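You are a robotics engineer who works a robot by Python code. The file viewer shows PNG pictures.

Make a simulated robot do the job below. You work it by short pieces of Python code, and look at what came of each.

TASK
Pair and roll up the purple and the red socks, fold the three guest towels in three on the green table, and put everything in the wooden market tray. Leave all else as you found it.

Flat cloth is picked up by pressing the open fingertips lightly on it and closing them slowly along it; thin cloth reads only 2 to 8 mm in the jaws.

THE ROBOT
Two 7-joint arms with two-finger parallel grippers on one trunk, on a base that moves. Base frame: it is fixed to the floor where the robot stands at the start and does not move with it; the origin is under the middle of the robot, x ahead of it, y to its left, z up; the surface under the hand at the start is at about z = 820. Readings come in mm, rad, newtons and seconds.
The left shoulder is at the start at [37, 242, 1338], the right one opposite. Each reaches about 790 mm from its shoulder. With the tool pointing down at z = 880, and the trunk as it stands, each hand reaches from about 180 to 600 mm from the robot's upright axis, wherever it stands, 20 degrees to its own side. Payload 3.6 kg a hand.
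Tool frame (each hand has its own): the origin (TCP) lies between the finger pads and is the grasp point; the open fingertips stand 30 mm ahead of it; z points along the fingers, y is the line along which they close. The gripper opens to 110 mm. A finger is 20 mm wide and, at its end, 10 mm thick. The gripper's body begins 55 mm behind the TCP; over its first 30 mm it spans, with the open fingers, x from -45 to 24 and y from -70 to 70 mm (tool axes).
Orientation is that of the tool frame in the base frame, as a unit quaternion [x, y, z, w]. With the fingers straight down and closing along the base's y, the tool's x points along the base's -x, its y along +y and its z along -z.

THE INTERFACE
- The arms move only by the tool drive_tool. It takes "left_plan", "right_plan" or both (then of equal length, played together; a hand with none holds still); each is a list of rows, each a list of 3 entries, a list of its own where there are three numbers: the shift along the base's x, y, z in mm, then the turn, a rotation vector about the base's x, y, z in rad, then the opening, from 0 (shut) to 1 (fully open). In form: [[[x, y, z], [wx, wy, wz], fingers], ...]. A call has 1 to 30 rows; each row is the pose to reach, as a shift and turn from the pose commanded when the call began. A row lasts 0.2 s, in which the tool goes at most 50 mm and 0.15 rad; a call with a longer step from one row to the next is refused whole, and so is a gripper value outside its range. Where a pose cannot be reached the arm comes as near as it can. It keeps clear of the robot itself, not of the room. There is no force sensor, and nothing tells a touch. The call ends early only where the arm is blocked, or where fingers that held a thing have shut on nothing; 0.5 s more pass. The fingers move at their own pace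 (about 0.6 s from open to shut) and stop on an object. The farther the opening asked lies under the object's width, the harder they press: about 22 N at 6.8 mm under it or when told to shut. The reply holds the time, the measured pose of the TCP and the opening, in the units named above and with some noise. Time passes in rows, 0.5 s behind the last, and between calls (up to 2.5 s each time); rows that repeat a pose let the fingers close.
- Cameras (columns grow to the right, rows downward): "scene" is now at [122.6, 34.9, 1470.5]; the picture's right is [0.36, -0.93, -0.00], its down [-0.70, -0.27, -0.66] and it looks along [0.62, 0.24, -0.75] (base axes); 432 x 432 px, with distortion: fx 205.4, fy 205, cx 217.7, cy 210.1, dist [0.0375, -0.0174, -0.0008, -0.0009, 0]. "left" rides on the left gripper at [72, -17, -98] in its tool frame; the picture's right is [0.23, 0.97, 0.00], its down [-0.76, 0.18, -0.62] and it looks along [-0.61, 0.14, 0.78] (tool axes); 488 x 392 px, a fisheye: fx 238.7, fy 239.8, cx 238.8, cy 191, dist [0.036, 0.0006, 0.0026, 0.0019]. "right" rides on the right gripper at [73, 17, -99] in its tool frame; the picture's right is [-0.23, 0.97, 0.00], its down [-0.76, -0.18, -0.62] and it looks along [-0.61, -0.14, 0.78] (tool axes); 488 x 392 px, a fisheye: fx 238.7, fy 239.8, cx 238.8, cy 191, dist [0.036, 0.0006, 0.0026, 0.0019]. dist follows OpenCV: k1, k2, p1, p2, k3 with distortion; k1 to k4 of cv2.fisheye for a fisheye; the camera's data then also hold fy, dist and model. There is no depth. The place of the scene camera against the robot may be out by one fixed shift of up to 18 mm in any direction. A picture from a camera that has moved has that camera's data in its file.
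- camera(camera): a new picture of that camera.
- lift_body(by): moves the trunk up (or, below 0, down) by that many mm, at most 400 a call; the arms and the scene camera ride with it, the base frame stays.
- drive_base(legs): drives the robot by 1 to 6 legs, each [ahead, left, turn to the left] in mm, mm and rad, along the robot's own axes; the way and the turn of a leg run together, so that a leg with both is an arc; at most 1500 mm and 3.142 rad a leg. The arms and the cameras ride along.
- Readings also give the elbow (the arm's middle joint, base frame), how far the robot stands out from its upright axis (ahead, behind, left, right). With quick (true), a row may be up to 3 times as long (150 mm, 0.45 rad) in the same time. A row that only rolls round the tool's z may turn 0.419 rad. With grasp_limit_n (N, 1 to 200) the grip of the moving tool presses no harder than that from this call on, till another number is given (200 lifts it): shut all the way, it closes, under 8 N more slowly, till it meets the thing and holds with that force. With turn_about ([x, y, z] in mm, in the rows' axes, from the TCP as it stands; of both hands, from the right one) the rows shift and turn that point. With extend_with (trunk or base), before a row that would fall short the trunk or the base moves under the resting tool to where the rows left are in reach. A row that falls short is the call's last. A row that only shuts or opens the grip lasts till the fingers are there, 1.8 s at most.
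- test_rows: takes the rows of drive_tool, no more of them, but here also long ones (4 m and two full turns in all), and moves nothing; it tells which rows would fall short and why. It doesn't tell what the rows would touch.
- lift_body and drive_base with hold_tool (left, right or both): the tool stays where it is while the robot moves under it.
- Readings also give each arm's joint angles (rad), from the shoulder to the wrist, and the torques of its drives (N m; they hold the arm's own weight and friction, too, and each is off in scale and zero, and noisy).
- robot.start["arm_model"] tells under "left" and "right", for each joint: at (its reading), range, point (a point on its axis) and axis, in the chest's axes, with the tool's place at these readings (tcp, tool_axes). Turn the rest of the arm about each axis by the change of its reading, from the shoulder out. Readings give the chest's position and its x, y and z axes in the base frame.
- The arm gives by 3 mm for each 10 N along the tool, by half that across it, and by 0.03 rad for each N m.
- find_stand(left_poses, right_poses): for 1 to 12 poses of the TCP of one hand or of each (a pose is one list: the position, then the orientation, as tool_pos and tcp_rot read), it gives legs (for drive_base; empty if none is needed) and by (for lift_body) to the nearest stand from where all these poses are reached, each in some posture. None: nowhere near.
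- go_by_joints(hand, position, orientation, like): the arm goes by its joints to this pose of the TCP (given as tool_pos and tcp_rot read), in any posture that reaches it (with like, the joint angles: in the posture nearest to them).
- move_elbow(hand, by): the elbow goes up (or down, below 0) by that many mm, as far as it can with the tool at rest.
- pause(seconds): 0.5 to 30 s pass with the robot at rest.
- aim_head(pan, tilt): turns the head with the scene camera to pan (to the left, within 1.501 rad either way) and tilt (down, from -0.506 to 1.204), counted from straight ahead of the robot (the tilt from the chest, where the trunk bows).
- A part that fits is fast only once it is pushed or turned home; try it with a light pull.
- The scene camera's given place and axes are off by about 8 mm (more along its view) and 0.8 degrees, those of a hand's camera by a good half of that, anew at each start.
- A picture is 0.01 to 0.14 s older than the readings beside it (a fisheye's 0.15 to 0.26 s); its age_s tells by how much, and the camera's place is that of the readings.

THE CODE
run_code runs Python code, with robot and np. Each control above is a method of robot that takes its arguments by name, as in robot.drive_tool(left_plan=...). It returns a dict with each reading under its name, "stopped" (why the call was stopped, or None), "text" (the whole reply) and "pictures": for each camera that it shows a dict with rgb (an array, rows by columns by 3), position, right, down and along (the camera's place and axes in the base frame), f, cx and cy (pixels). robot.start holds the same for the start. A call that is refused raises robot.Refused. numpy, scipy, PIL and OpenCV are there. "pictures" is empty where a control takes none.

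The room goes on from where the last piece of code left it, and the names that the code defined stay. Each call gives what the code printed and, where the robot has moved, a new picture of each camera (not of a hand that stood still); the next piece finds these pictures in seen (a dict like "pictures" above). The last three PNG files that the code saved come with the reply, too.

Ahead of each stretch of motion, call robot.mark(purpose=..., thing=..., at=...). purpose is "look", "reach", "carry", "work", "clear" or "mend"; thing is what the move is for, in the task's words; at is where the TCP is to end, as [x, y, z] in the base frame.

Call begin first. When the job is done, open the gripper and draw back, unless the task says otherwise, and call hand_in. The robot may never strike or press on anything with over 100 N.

Request:
begin()

```text
The code runs in /workdir/runs/start0.
t: 0.0
left_tool_pos: [380.9, 279.3, 1350.7]
left_tcp_rot: [-0.002, 1.0, -0.004, 0.0]
left_opening: 110.0
left_joint angles: [2.388, 0.97, -1.874, 1.881, 2.861, -2.199, 1.677]
left_joint torques: [13.05, -4.37, 4.09, -1.69, 0.06, -0.02, 0.03]
left_elbow: [185.9, 483.2, 1469.8]
right_tool_pos: [393.9, -110.2, 1366.4]
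right_tcp_rot: [-0.003, 1.0, 0.0, 0.002]
right_opening: 110.0
right_joint angles: [2.194, 0.508, -1.604, 1.709, -1.791, 2.162, -2.662]
right_joint torques: [13.54, -0.96, 5.65, -2.24, 0.17, -0.22, -0.1]
right_elbow: [276.9, -367.9, 1493.0]
trunk travel left (down, up): [-452.0, 311.0]
robot x, y, heading: [-2.2, -2.7, 0.003]
stands out: [450.0, 280.0, 560.0, 430.0]
chest position: [17.1, 0.1, 1338.7]
chest axes: [[0.9989, 0.0, -0.0464], [0.0, 1.0, -0.0001], [0.0464, 0.0001, 0.9989]]
head pan, tilt: [0.367, 0.848]
at 0 s; pictures: scene, right, left
```

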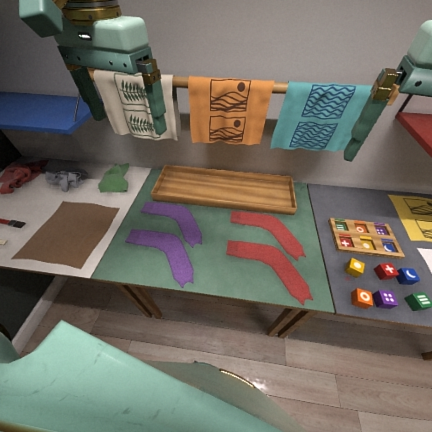

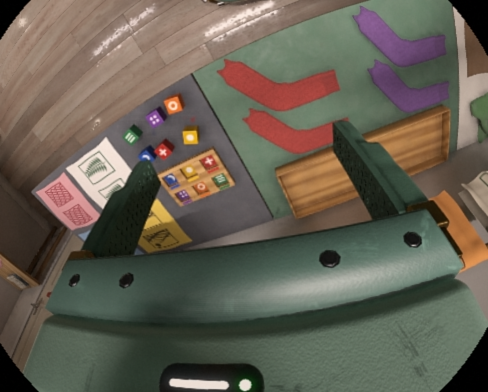

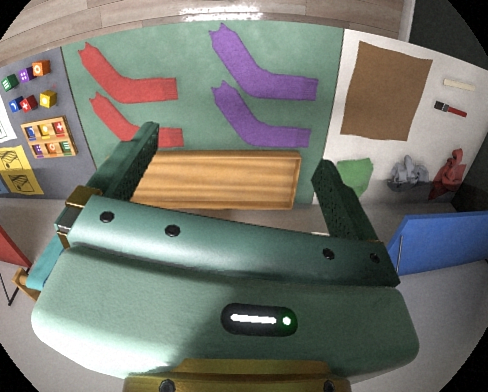

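```python
import numpy as np, cv2, json
from PIL import Image
from scipy.spatial.transform import Rotation as Rot
S=robot.start
print(S.keys())
for k,v in S['pictures'].items():
    print(k,{a:(b if a!='rgb' else b.shape) for a,b in v.items()})
print(json.dumps(S['arm_model'],default=str)[:3000])
def save(p,name,scale=2,crop=None):
    im=p['rgb'] if isinstance(p,dict) else p
    if crop: im=im[crop[1]:crop[3],crop[0]:crop[2]]
    im=cv2.resize(np.ascontiguousarray(im).astype(np.uint8),None,fx=scale,fy=scale,interpolation=cv2.INTER_CUBIC)
    Image.fromarray(im).save(name)
save(S['pictures']['scene'],'s.png',3)
save(S['pictures']['left'],'l.png',2.5)
save(S['pictures']['right'],'r.png',2.5)
```

```text
dict_keys(['stopped', 'text', 't', 'left_tool_pos', 'left_tcp_rot', 'left_opening', 'left_joint angles', 'left_joint torques', 'left_elbow', 'right_tool_pos', 'right_tcp_rot', 'right_opening', 'right_joint angles', 'right_joint torques', 'right_elbow', 'trunk travel left (down, up)', 'robot x, y, heading', 'stands out', 'chest position', 'chest axes', 'head pan, tilt', 'pictures', 'arm_model'])
scene {'position': array([ 122.6,   34.9, 1470.5]), 'right': array([ 3.583e-01, -9.336e-01, -1.000e-04]), 'down': array([-0.7007, -0.2689, -0.6609]), 'along': array([ 0.617 ,  0.2369, -0.7505]), 'f': 205.4, 'cx': 217.7, 'cy': 210.1, 'fy': 205.0, 'dist': array([ 0.0375, -0.0174, -0.0008, -0.0009,  0.    ]), 'model': 'radial', 'age_s': 0.028, 'rgb': (432, 432, 3)}
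right {'position': array([ 320.8,  -93.6, 1465.4]), 'right': array([ 2.209e-01,  9.753e-01, -7.000e-04]), 'down': array([ 0.7601, -0.1718,  0.6267]), 'along': array([ 0.6112, -0.139 , -0.7792]), 'f': 238.7, 'cx': 238.8, 'cy': 191.0, 'fy': 239.8, 'dist': array([0.036 , 0.0006, 0.0026, 0.0019]), 'model': 'fisheye', 'age_s': 0.216, 'rgb': (392, 488, 3)}
left {'position': array([ 307.6,  263.8, 1447.7]), 'right': array([-0.232 ,  0.9727, -0.009 ]), 'down': array([0.7604, 0.1871, 0.6219]), 'along': array([ 0.6066,  0.1375, -0.7831]), 'f': 238.7, 'cx': 238.8, 'cy': 191.0, 'fy': 239.8, 'dist': array([0.036 , 0.0006, 0.0026, 0.0019]), 'model': 'fisheye', 'age_s': 0.219, 'rgb': (392, 488, 3)}
{"left": {"at": [2.38761, 0.9697, -1.87518, 1.88129, 2.86025, -2.19946, 1.67726], "range": [[-1.15192, 2.96706], [-0.40143, 2.56563], [-2.56563, 2.56563], [0.03491, 2.51327], [-2.86234, 2.86234], [-2.86234, 2.86234], [-3.00197, 3.00197]], "point": [[19.4, 173.6, 0.3], [19.4, 241.6, 0.3], [55.7, 318.8, 38.9], [162.2, 483.2, 139.7], [235.2, 430.7, 175.2], [353.2, 280.7, 219.3], [355.8, 280.3, 164.3]], "axis": [[0.0, -1.0, -0.0001], [-0.7293, -0.0001, 0.6842], [-0.3869, -0.8247, -0.4125], [0.5267, 0.1695, -0.833], [-0.6025, 0.7658, -0.2251], [-0.8836, 0.0929, 0.4589], [-0.0465, 0.0079, 0.9989]], "slides": [false, false, false, false, false, false, false], "tcp": [362.1, 279.2, 29.5], "tool_axes": [[-0.9989, -0.0037, -0.0464], [-0.0033, 1.0, -0.0081], [0.0465, -0.0079, -0.9989]]}, "right": {"at": [2.1937, 0.50824, -1.60448, 1.70938, -1.79106, 2.16281, -2.66215], "range": [[-1.15192, 2.96706], [-0.40143, 2.56563], [-2.56563, 2.56563], [0.03491, 2.51327], [-2.86234, 2.86234], [-2.86234, 2.86234], [-3.00197, 3.00197]], "point": [[19.4, -173.8, 0.2], [19.4, -241.8, 0.2], [85.8, -287.4, 48.0], [252.8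, -368.2, 166.8], [303.8, -292.9, 199.5], [365.0, -110.4, 235.5], [367.8, -110.4, 180.6]], "axis": [[0.0, -1.0, -0.0001], [0.5838, 0.0001, -0.8119], [0.7093, -0.4867, 0.5099], [-0.5701, 0.0294, 0.821], [0.3127, 0.9319, 0.1837], [-0.3778, 0.766, -0.5201], [0.0501, -0.0004, -0.9987]], "slides": [false, false, false, false, false, false, false], "tcp": [374.6, -110.5, 45.7], "tool_axes": [[-0.9987, -0.0052, -0.0501], [-0.0051, 1.0, -0.0007], [0.0501, -0.0004, -0.9987]]}}
at 0 s; pictures: s.png, l.png, r.png
```

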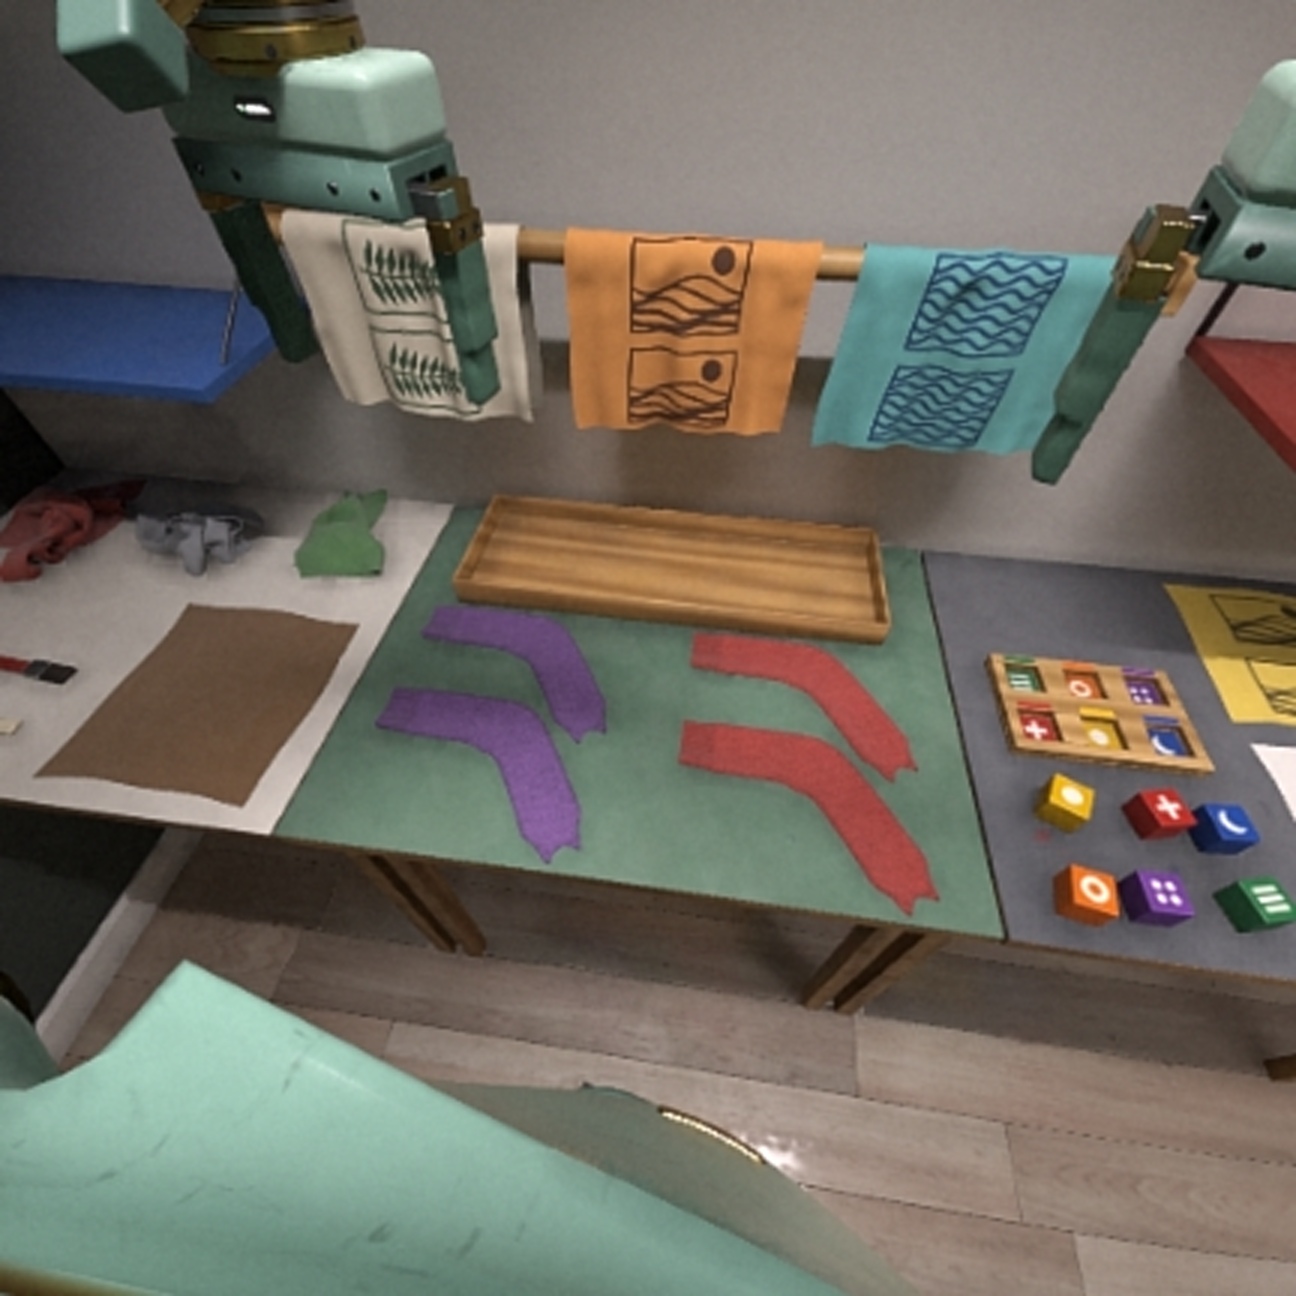

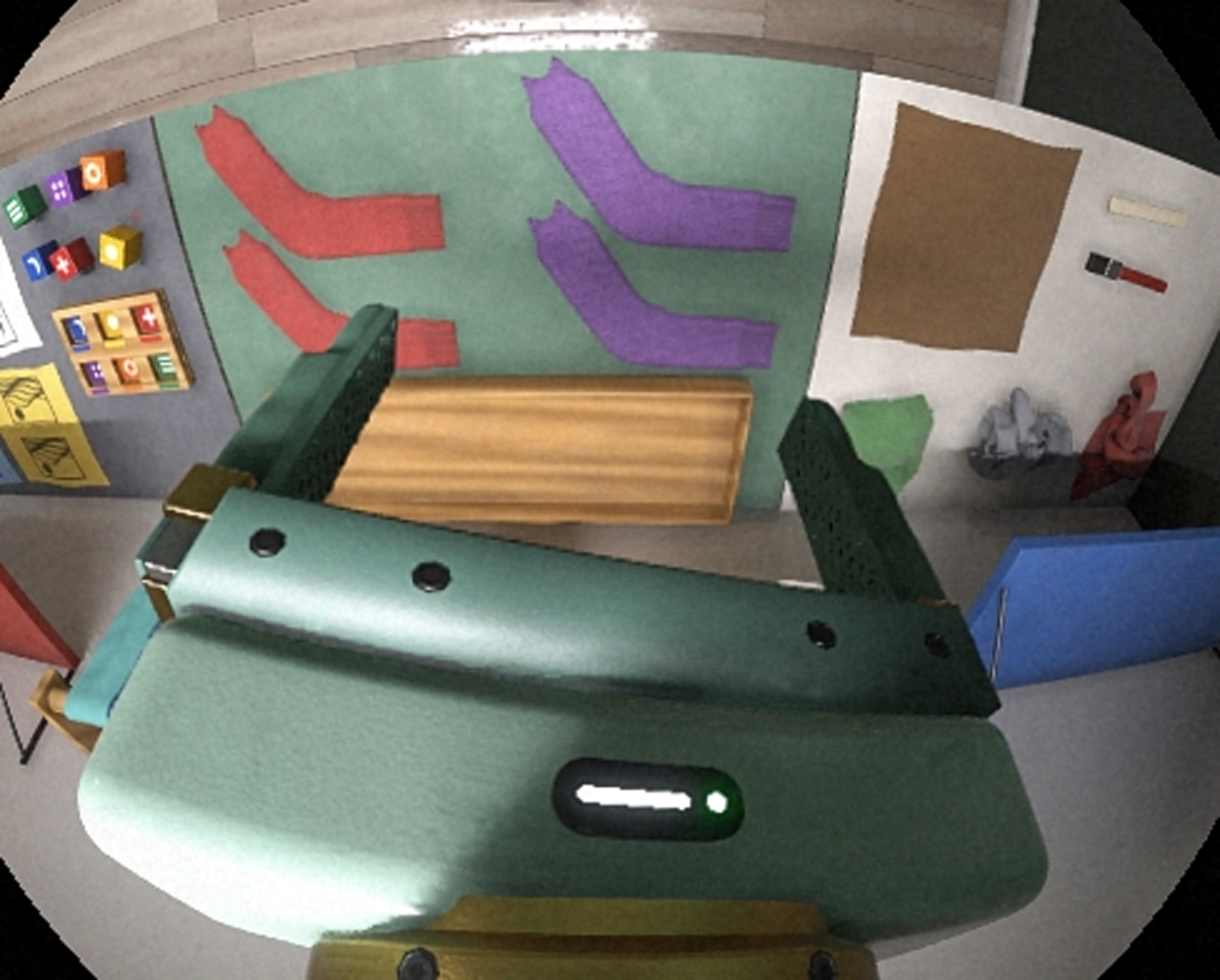

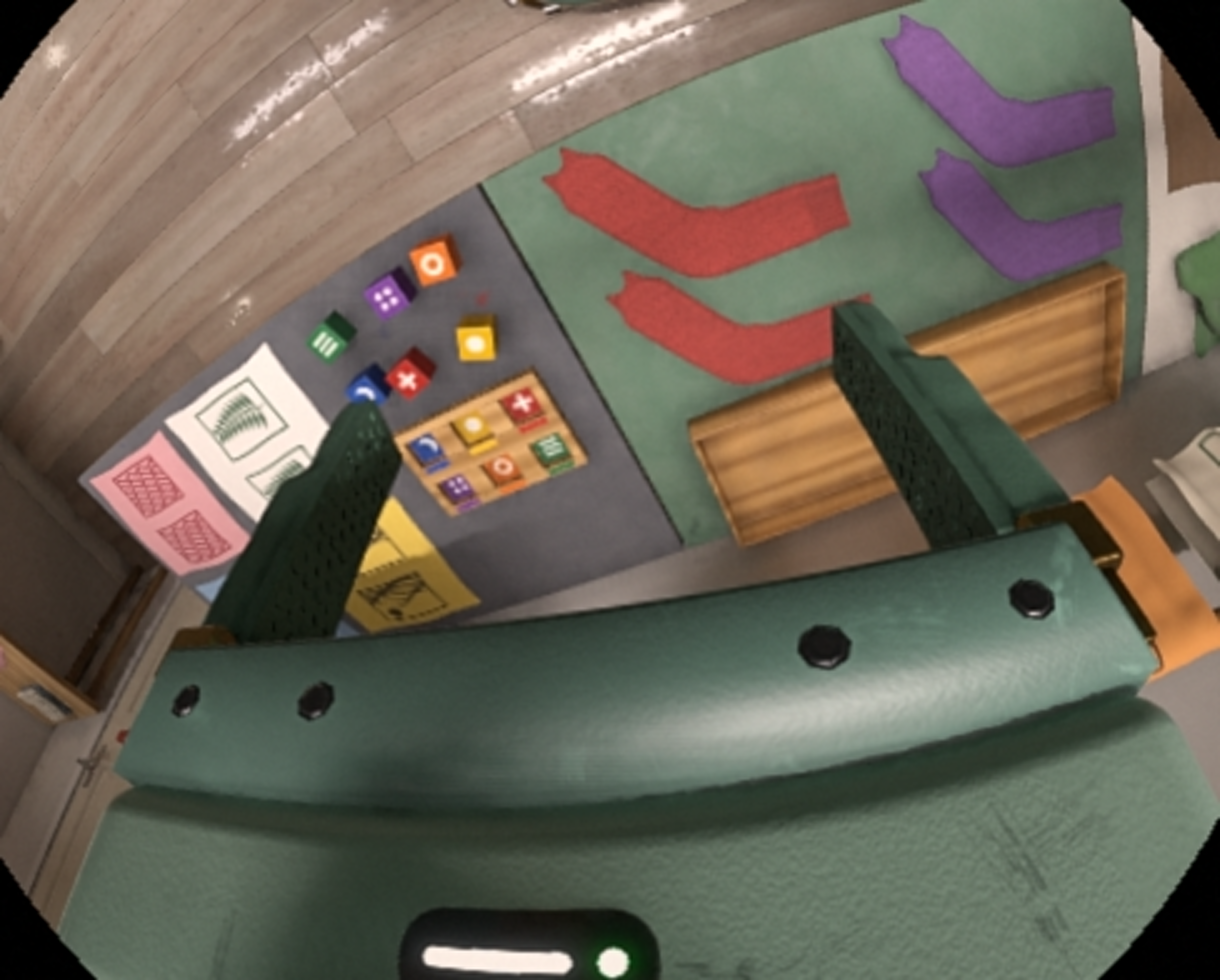

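```python
def ray(p,uv):
    uv=np.array(uv,float).reshape(-1,1,2)
    K=np.array([[p['f'],0,p['cx']],[0,p['fy'],p['cy']],[0,0,1]])
    if p['model']=='fisheye': n=cv2.fisheye.undistortPoints(uv,K,np.array(p['dist'],float))
    else: n=cv2.undistortPoints(uv,K,np.array(p['dist'],float))
    n=n.reshape(-1,2)
    d=n[:,:1]*p['right']+n[:,1:]*p['down']+p['along']
    return d/np.linalg.norm(d,axis=1,keepdims=True)
def proj(p,X):
    X=np.array(X,float).reshape(-1,3)-p['position']
    x,y,z=X@p['right'],X@p['down'],X@p['along']
    if p['model']=='fisheye':
        r=np.hypot(x,y)+1e-9; th=np.arctan2(r,z); k=p['dist']
        td=th*(1+k[0]*th**2+k[1]*th**4+k[2]*th**6+k[3]*th**8)
        return np.c_[p['f']*td*x/r+p['cx'],p['fy']*td*y/r+p['cy']]
    z=np.maximum(z,1e-3); a,b=x/z,y/z; r2=np.minimum(a*a+b*b,3.5); k=p['dist']
    s=1+k[0]*r2+k[1]*r2**2+k[4]*r2**3
    return np.c_[p['f']*(a*s+2*k[2]*a*b+k[3]*(r2+2*a*a))+p['cx'],p['fy']*(b*s+k[2]*(r2+2*b*b)+2*k[3]*a*b)+p['cy']]
def onz(p,uv,z,sc=1):
    uv=(np.array(uv,float).reshape(-1,2)+0.5)/sc-0.5
    d=ray(p,uv); t=(z-p['position'][2])/d[:,2]
    return p['position']+d*t[:,None]
def tri(obs):
    A=np.zeros((3,3));b=np.zeros(3);L=[]
    for p,uv,sc in obs:
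        d=ray(p,(np.array(uv,float)+0.5)/sc-0.5)[0];M=np.eye(3)-np.outer(d,d);A+=M;b+=M@p['position'];L.append((M,p['position']))
    X=np.linalg.solve(A,b)
    return X.round(1),[round(float(np.linalg.norm(M@(X-o))),1) for M,o in L]
def ortho(p,z,x0,x1,y0,y1,s=1.5,grid=50,name=None):
    # picture: up=+x, left=+y
    xs=x1-np.arange(int((x1-x0)*s))/s; ys=y1-np.arange(int((y1-y0)*s))/s
    Y,X=np.meshgrid(ys,xs); uv=proj(p,np.c_[X.ravel(),Y.ravel(),np.full(X.size,z)]).astype(np.float32)
    im=cv2.remap(np.ascontiguousarray(p['rgb']).astype(np.uint8),uv[:,0].reshape(X.shape),uv[:,1].reshape(X.shape),cv2.INTER_CUBIC)
    if grid:
        o=im.copy()
        for x in range(int(np.ceil(x0/grid))*grid,int(x1)+1,grid):
            r=int(round((x1-x)*s)); cv2.line(o,(0,r),(im.shape[1],r),(255,255,255),1)
        for y in range(int(np.ceil(y0/grid))*grid,int(y1)+1,grid):
            c=int(round((y1-y)*s)); cv2.line(o,(c,0),(c,im.shape[0]),(255,255,255),1)
        im=cv2.addWeighted(im,0.75,o,0.25,0)
        for x in range(int(np.ceil(x0/grid))*grid,int(x1)+1,grid):
            cv2.putText(im,str(x),(2,int(round((x1-x)*s))-2),0,0.42,(255,255,0),1)
        for y in range(int(np.ceil(y0/grid))*grid,int(y1)+1,grid):
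            cv2.putText(im,str(y),(int(round((y1-y)*s))+2,12),0,0.42,(255,255,0),1)
    if name: Image.fromarray(im).save(name)
    return im
P0=S['pictures']; s0,l0,r0=P0['scene'],P0['left'],P0['right']
pts={'red near toe1':((910,914),(216,105),(562,148)),
'red near cuff a':((683,722),(444,248),(850,226)),
'red near cuff b':((680,762),(440,196),(835,175)),
'purple near toe':((548,863),(555,57),(902,15)),
'purple near cuff a':((395,688),(789,251),(1115,135)),
'purple near cuff b':((376,725),(796,198),(1112,88)),
'purple far toe':((579,742),(559,201),(938,149)),
'table near right':((1004,937),(152,118),(481,184)),
'tray rim near left':((455,580),(752,393),(1124,273)),
'tray rim far left':((494,496),(731,522),(1119,400))}
for k,(a,b,c) in pts.items():
    print(k,tri([(s0,a,3),(l0,b,2.5),(r0,c,2.5)]),tri([(l0,b,2.5),(r0,c,2.5)]))
ortho(s0,820,200,900,-300,620,name='s.png');ortho(l0,820,200,900,-300,620,name='l.png');_=ortho(r0,820,200,900,-1100,620,s=0.9,name='r.png')
```

```text
red near toe1 (array([ 395.7, -141. ,  822.6]), [9.7, 2.9, 7.5]) (array([ 395.9, -149.3,  813.5]), [0.9, 0.9])
red near cuff a (array([523.4, 144.6, 835.2]), [6.2, 5.0, 7.0]) (array([524.3, 141.6, 837.3]), [5.2, 5.2])
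red near cuff b (array([467.5, 131.3, 835.1]), [3.8, 3.6, 4.2]) (array([468. , 129.4, 833.3]), [3.3, 3.3])
purple near toe (array([306.6, 218.3, 842.7]), [2.6, 1.0, 1.9]) (array([306.6, 217.3, 840.5]), [0.5, 0.5])
purple near cuff a (array([431.3, 491.8, 855.7]), [2.8, 2.1, 4.4]) (array([431.4, 487.7, 862.3]), [2.8, 2.8])
purple near cuff b (array([375.9, 475.6, 862.1]), [2.4, 1.8, 4.1]) (array([376.4, 472.5, 868.2]), [2.6, 2.6])
purple far toe (array([447.9, 252.2, 839.4]), [2.0, 3.0, 3.4]) (array([448.2, 251.2, 839.2]), [3.0, 3.0])
table near right (array([ 411.5, -232.6,  817.8]), [12.5, 3.8, 9.0]) (array([ 412.7, -243.7,  809.8]), [0.3, 0.3])
tray rim near left (array([588.4, 498.5, 894.8]), [1.9, 6.3, 8.1]) (array([587.5, 496. , 898.7]), [7.2, 7.2])
tray rim far left (array([781. , 551.5, 888.1]), [5.2, 9.1, 13.4]) (array([777.5, 545.1, 896.1]), [11.0, 11.0])
at 0 s; pictures: s.png, l.png, r.png
```

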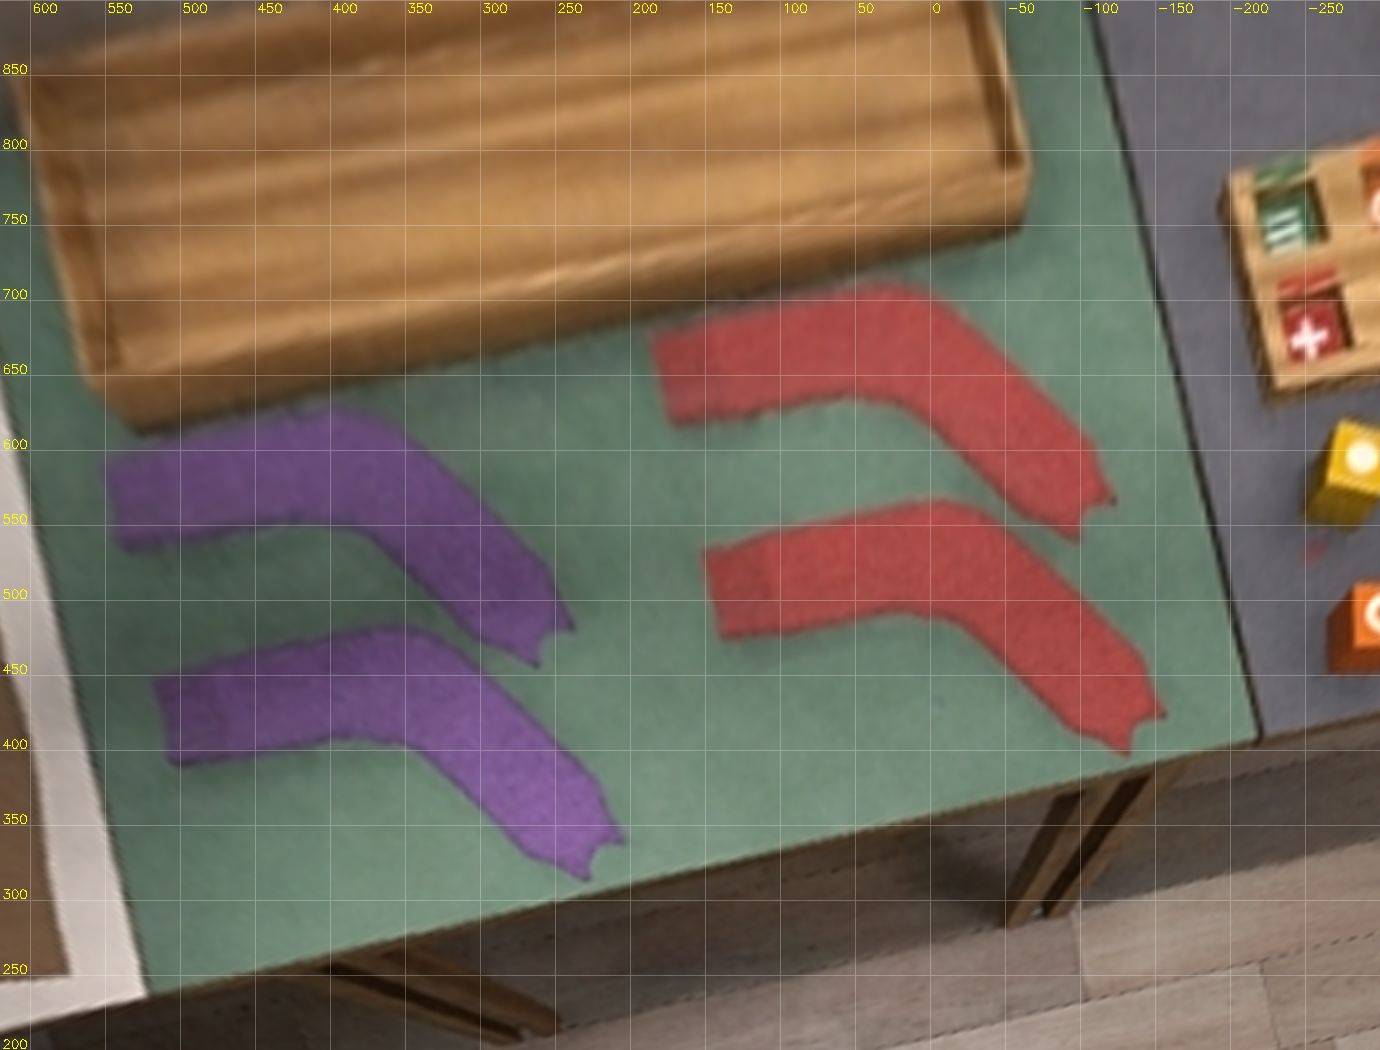

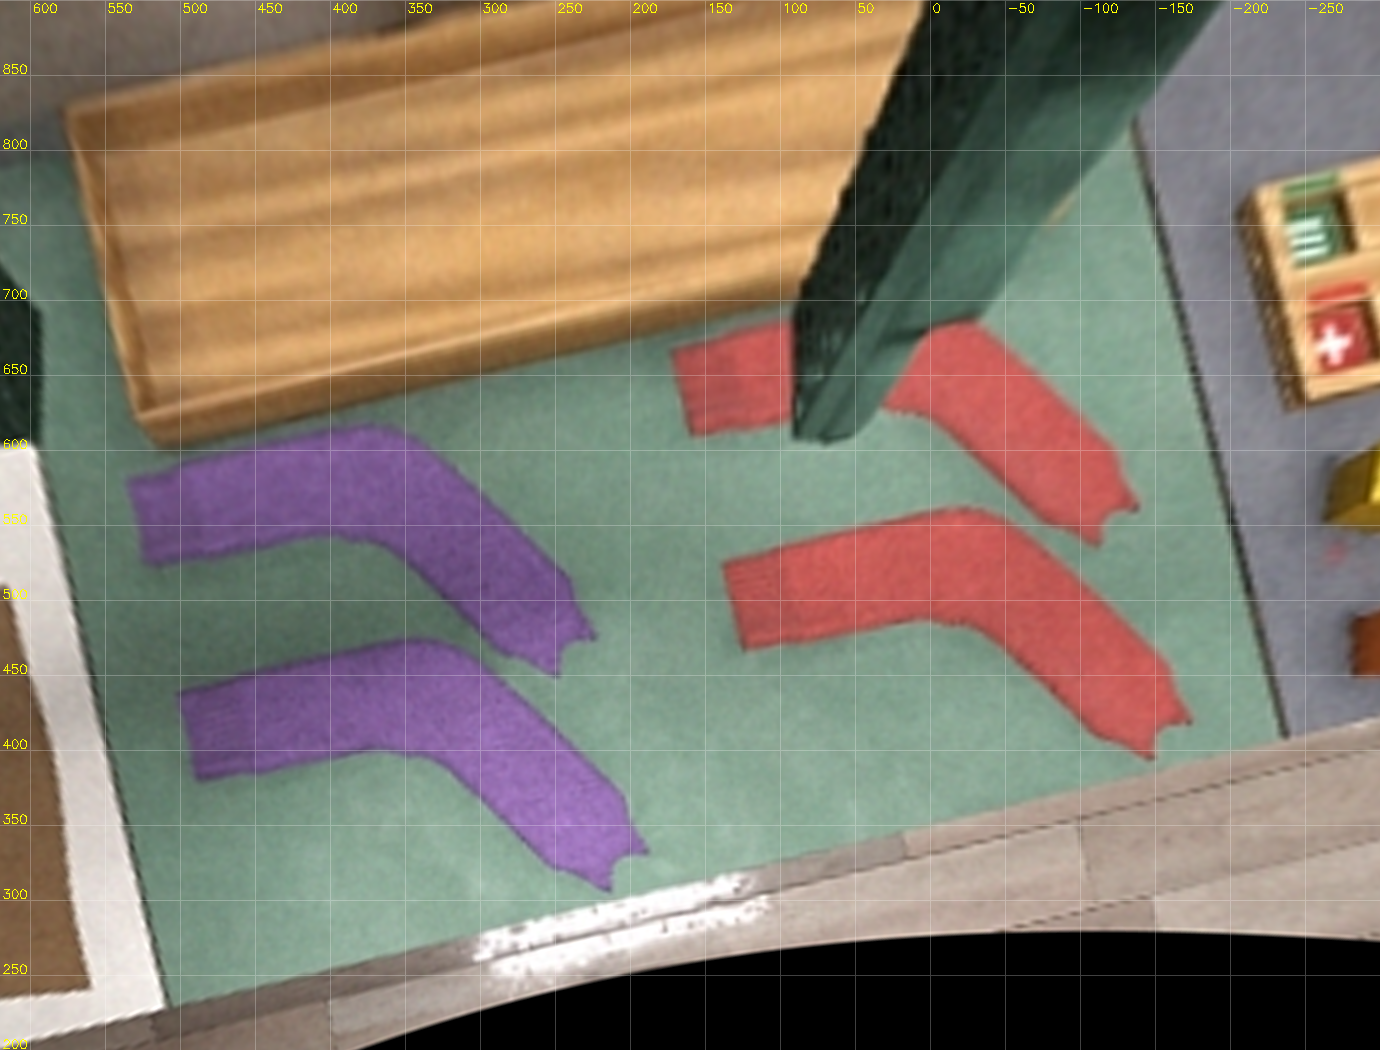

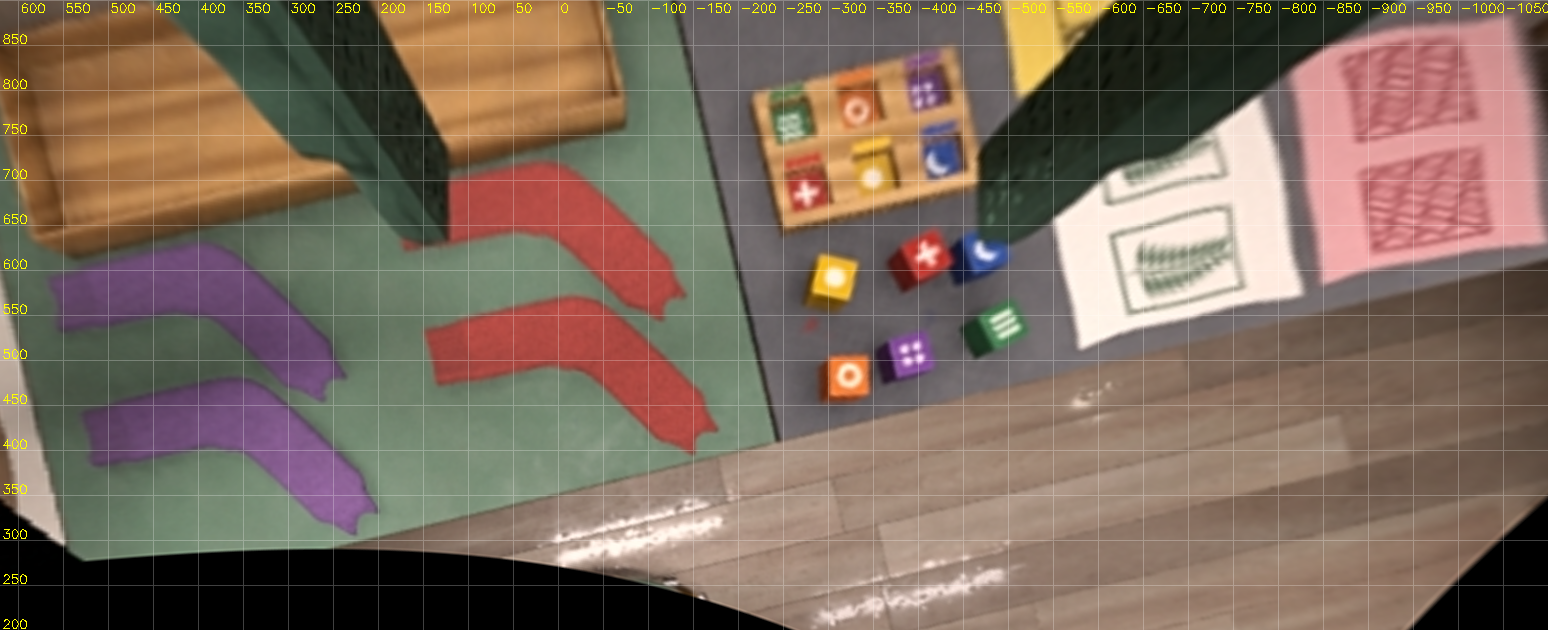

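```python
def multi(cam,n=6):
    ps=[robot.camera(camera=cam)['pictures'][cam] for i in range(n)]
    p=dict(ps[-1]); p['rgb']=np.mean([q['rgb'].astype(float) for q in ps],0).round().astype(np.uint8); return p
s0=multi('scene');l0=multi('left');r0=multi('right')
save(s0,'s.png',5,(70,50,410,230))
save(r0,'r.png',7,(400,130,488,290))
save(l0,'l.png',7,(0,200,110,330))
print(robot.camera(camera='scene')['text'])
```

```text
taken
at 0 s; pictures: s.png, r.png, l.png
```

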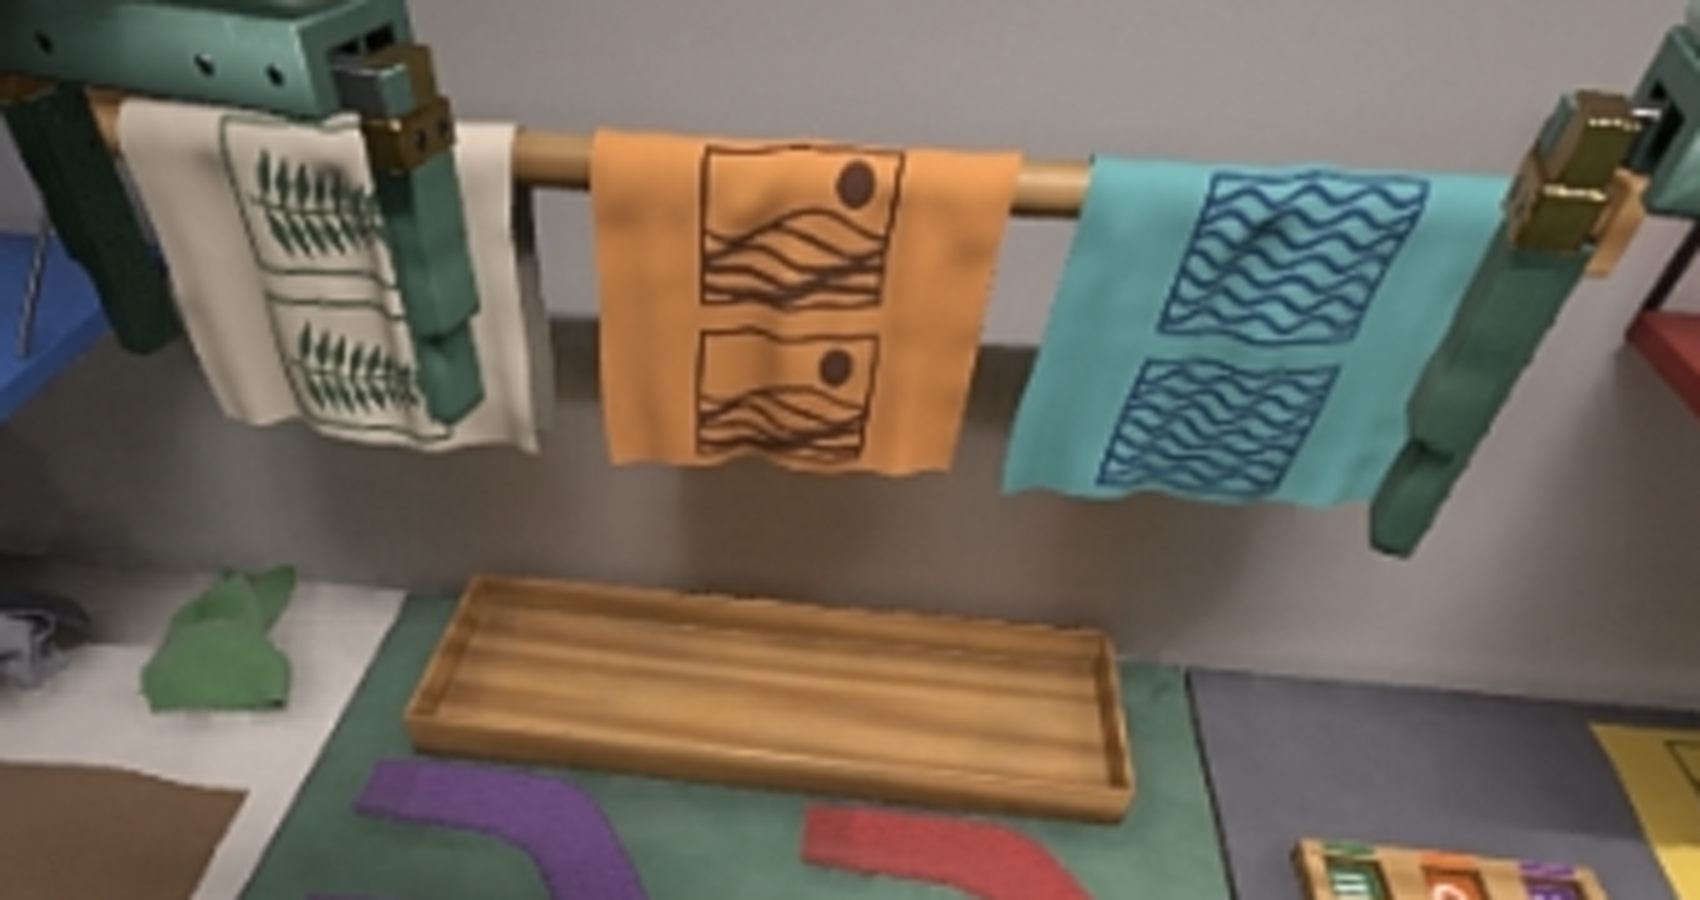

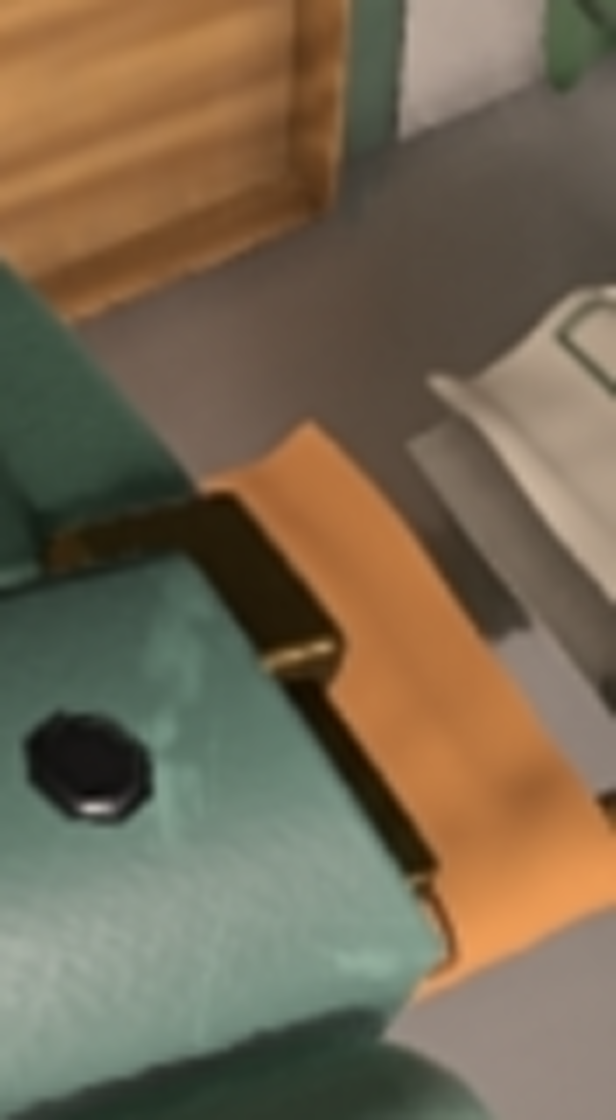

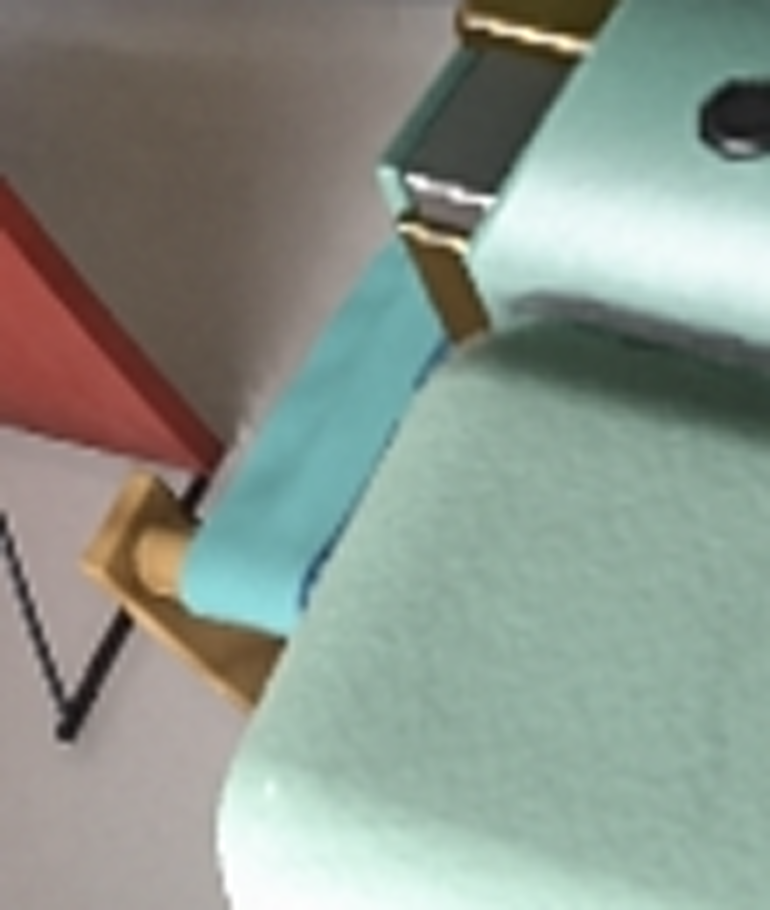

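```python
def c2(uv,sc,o): return ((uv[0]+.5)/sc-.5+o[0],(uv[1]+.5)/sc-.5+o[1])
cs=lambda uv:c2(uv,5,(70,50)); cr=lambda uv:c2(uv,7,(400,130)); cl=lambda uv:c2(uv,7,(0,200))
TH=np.radians(12.9); U=np.array([np.cos(TH),np.sin(TH),0]); V=np.array([-np.sin(TH),np.cos(TH),0]); Z=np.array([0,0,1.])
RT=np.c_[U,V,Z]
def toT(X): return (np.array(X)@RT).round(1)
for k,o in {'orange low left':[(s0,cs((610,465)),1),(r0,cr((310,420)),1)],
 'white low right':[(s0,cs((538,453)),1),(r0,cr((428,378)),1)],
 'orange print top left':[(s0,cs((707,148)),1),(r0,cr((452,965)),1)],
 'teal print top right':[(s0,cs((1428,178)),1),(l0,cl((302,603)),1)],
 'bracket low':[(s0,cs((1605,277)),1),(l0,cl((138,470)),1)],
 'table far left':[(s0,cs((407,591)),1),(r0,cr((398,140)),1)]}.items():
    X,e=tri(o);print(k,X,e,toT(X))
for n,uv in {'near left':(273,833),'near right':(1004,937),'far right':(921,550),'far left':(454,504),'tray bottom near left':(458,597),'tray bottom near right':(884,642)}.items(): print(n,toT(onz(s0,uv,820,3)))
for n,uv in {'near left':(861,72),'near right':(152,118),'far left':(781,510)}.items(): print(n,toT(onz(l0,uv,820,2.5)))
```

```text
orange low left [ 751.3  383.9 1059.4] [7.3, 7.3] [ 818.   206.5 1059.4]
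white low right [ 730.3  431.9 1071.2] [8.0, 8.0] [ 808.3  258.  1071.2]
orange print top left [ 778.3  308.5 1273.5] [11.9, 11.9] [ 827.5  127.  1273.5]
teal print top right [ 839.3  -86.8 1265.5] [4.4, 4.4] [ 798.7 -272.  1265.5]
bracket low [ 862.8 -199.1 1226.1] [0.5, 0.5] [ 796.6 -386.7 1226.1]
table far left [800.3 658.7 829.9] [4.8, 4.8] [927.2 463.4 829.9]
near left [[348.6 453.3 820. ]]
near right [[ 350.3 -304.3  820. ]]
far right [[ 923.4 -306.2  820. ]]
far left [[933.5 466.4 820. ]]
tray bottom near left [[720.5 382.7 820. ]]
tray bottom near right [[ 719.4 -229.5  820. ]]
near left [[337.2 445.7 820. ]]
near right [[ 347.7 -321.3  820. ]]
far left [[911.2 451.8 820. ]]
at 0 s; pictures: none, as the robot has not moved
```

```python
def onu(p,uv,u):
    d=ray(p,uv)[0];t=(u-p['position']@U)/(d@U);return toT(p['position']+t*d)
for n,uv in {'white top L':(120,105),'white top R':(517,126),'white low L':(228,418),'white low R':(538,453),'or top L':(596,131),'or top R':(1022,153),'or low L':(610,465),'or low R':(950,470),'teal top L':(1095,156),'teal low L':(1003,491),'rail top':(1055,163),'rail bottom':(1050,216)}.items():
    print(n,onu(s0,cs(uv),800 if 'low' in n else 812))
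for z in (850,860):
  for n,uv in {'NL':(407,714),'NR':(1133,792),'FR':(1112,630),'FL':(473,575)}.items(): print(z,n,toT(onz(s0,cs(uv),z)))
for n,uv in {'NL':(413,750),'NR':(1122,822)}.items(): print('bottom',n,toT(onz(s0,cs(uv),820)))
print(robot.test_rows(left_plan=[[[0,0,-400],[0,0,0],1]])['text'])
```

```text
white top L [ 812.   487.6 1271.1]
white top R [ 812.   237.8 1271.9]
white low L [ 800.   491.3 1074.7]
white low R [ 800.   253.9 1067.2]
or top L [ 812.   189.9 1271.5]
or top R [ 812.   -57.8 1270.5]
or low L [ 800.   200.  1062.2]
or low R [ 800.   -47.1 1078.7]
teal top L [ 812.   -98.3 1270.4]
teal low L [ 800.   -86.5 1065.4]
rail top [ 812.   -77.1 1266.2]
rail bottom [ 812.   -80.6 1239. ]
850 NL [[728.9 384.2 850. ]]
850 NR [[ 724.1 -229.1  850. ]]
850 FR [[ 931.4 -231.5  850. ]]
850 FL [[929.8 389.5 850. ]]
860 NL [[719.2 378.1 860. ]]
860 NR [[ 714.4 -225.3  860. ]]
860 FR [[ 918.5 -227.6  860. ]]
860 FL [[916.8 383.3 860. ]]
bottom NL [[714.8 381.3 820. ]]
bottom NR [[ 717.4 -227.9  820. ]]
every row is in reach
at 0 s; pictures: scene
```

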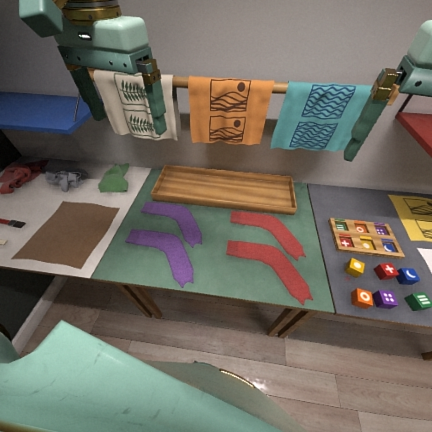

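```python
def toB(X): return np.array(X,float)@RT.T
def orthoT(p,z,u0,u1,v0,v1,s=1.5,grid=50,name=None):
    q=dict(p)
    for k in ('position','right','down','along'): q[k]=np.array(p[k])@RT
    return ortho(q,z,u0,u1,v0,v1,s,grid,name)
orthoT(s0,823,300,760,-340,480,s=1.8,name='s.png');orthoT(l0,823,300,760,-340,480,s=1.8,name='l.png')
for z in (150,250,350): print(z,onz(s0,[(590,1087),(660,1108),(765,1165),(900,1280)],z,3).round())
AM=S['arm_model']
def fk(h,q):
    m=AM[h];R=np.eye(3);t=np.zeros(3);pts=[];ax=[]
    for i in range(7):
        a=np.array(m['axis'][i]);a=a/np.linalg.norm(a);p=np.array(m['point'][i])
        pts.append(R@p+t);ax.append(R@a)
        Ri=Rot.from_rotvec(a*(q[i]-m['at'][i])).as_matrix()
        t=R@(p-Ri@p)+t;R=R@Ri
    return R@np.array(m['tcp'])+t,R@np.array(m['tool_axes']).T,np.array(pts),np.array(ax)
for h in ('left','right'):
    p,R,pts,ax=fk(h,np.zeros(7));print(h,p.round(),R.round(2),pts.round(),ax.round(2),sep='\n')
Rdown=np.diag([-1.,1,-1])
def ori(yaw=0,lean=None):
    # T-frame orientation: fingers down, closing along v turned by yaw(deg); lean = rotation vector (deg, T axes)
    R=Rot.from_euler('z',yaw,degrees=True).as_matrix()@Rdown
    if lean is not None: R=Rot.from_rotvec(np.radians(lean)).as_matrix()@R
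    return R
def pose7(p,R): return list(map(float,toB(p)))+list(map(float,Rot.from_matrix(RT@R).as_quat()))
print(robot.find_stand(left_poses=[pose7([660,380,850],ori()),pose7([660,0,850],ori()),pose7([515,380,850],ori())],right_poses=[pose7([530,150,850],ori(-50)),pose7([530,-220,850],ori(-50)),pose7([385,150,850],ori(-50))])['text'])
print(robot.find_stand(left_poses=[pose7([815,180,860],ori())],right_poses=[pose7([815,-40,860],ori())])['text'])
```

```text
150 [[ 196.  180.  150.]
 [ 212.   58.  150.]
 [ 205. -124.  150.]
 [ 151. -341.  150.]]
250 [[ 190.  169.  250.]
 [ 205.   56.  250.]
 [ 199. -112.  250.]
 [ 149. -313.  250.]]
350 [[ 185.  158.  350.]
 [ 198.   55.  350.]
 [ 193. -100.  350.]
 [ 147. -284.  350.]]
left
[  20.  242. -790.]
[[-1. -0.  0.]
 [-0.  1.  0.]
 [-0.  0. -1.]]
[[  19.  174.    0.]
 [  19.  242.    0.]
 [  19.  242.  -93.]
 [  49.  242. -312.]
 [  19.  242. -404.]
 [  20.  242. -600.]
 [  20.  242. -655.]]
[[ 0.   -1.   -0.  ]
 [ 1.   -0.    0.  ]
 [-0.   -0.    1.  ]
 [ 0.   -1.   -0.  ]
 [-0.   -0.    1.  ]
 [-0.   -0.87  0.5 ]
 [-0.   -0.    1.  ]]
right
[  20. -242. -790.]
[[-1.  0.  0.]
 [-0.  1.  0.]
 [-0. -0. -1.]]
[[  19. -174.    0.]
 [  19. -242.    0.]
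 [  20. -242.  -93.]
 [  49. -242. -312.]
 [  20. -242. -404.]
 [  20. -242. -600.]
 [  20. -242. -655.]]
[[ 0.   -1.   -0.  ]
 [-1.    0.   -0.  ]
 [ 0.    0.   -1.  ]
 [ 0.   -1.   -0.  ]
 [ 0.    0.   -1.  ]
 [ 0.   -0.87 -0.5 ]
 [ 0.    0.   -1.  ]]
legs: [[75.0, 75.0, 0.0]]
by: -300.0
legs: [[225.0, 0.0, 0.0], [0.0, 0.0, 0.262]]
by: -200.0
at 0 s; pictures: scene, s.png, l.png
```

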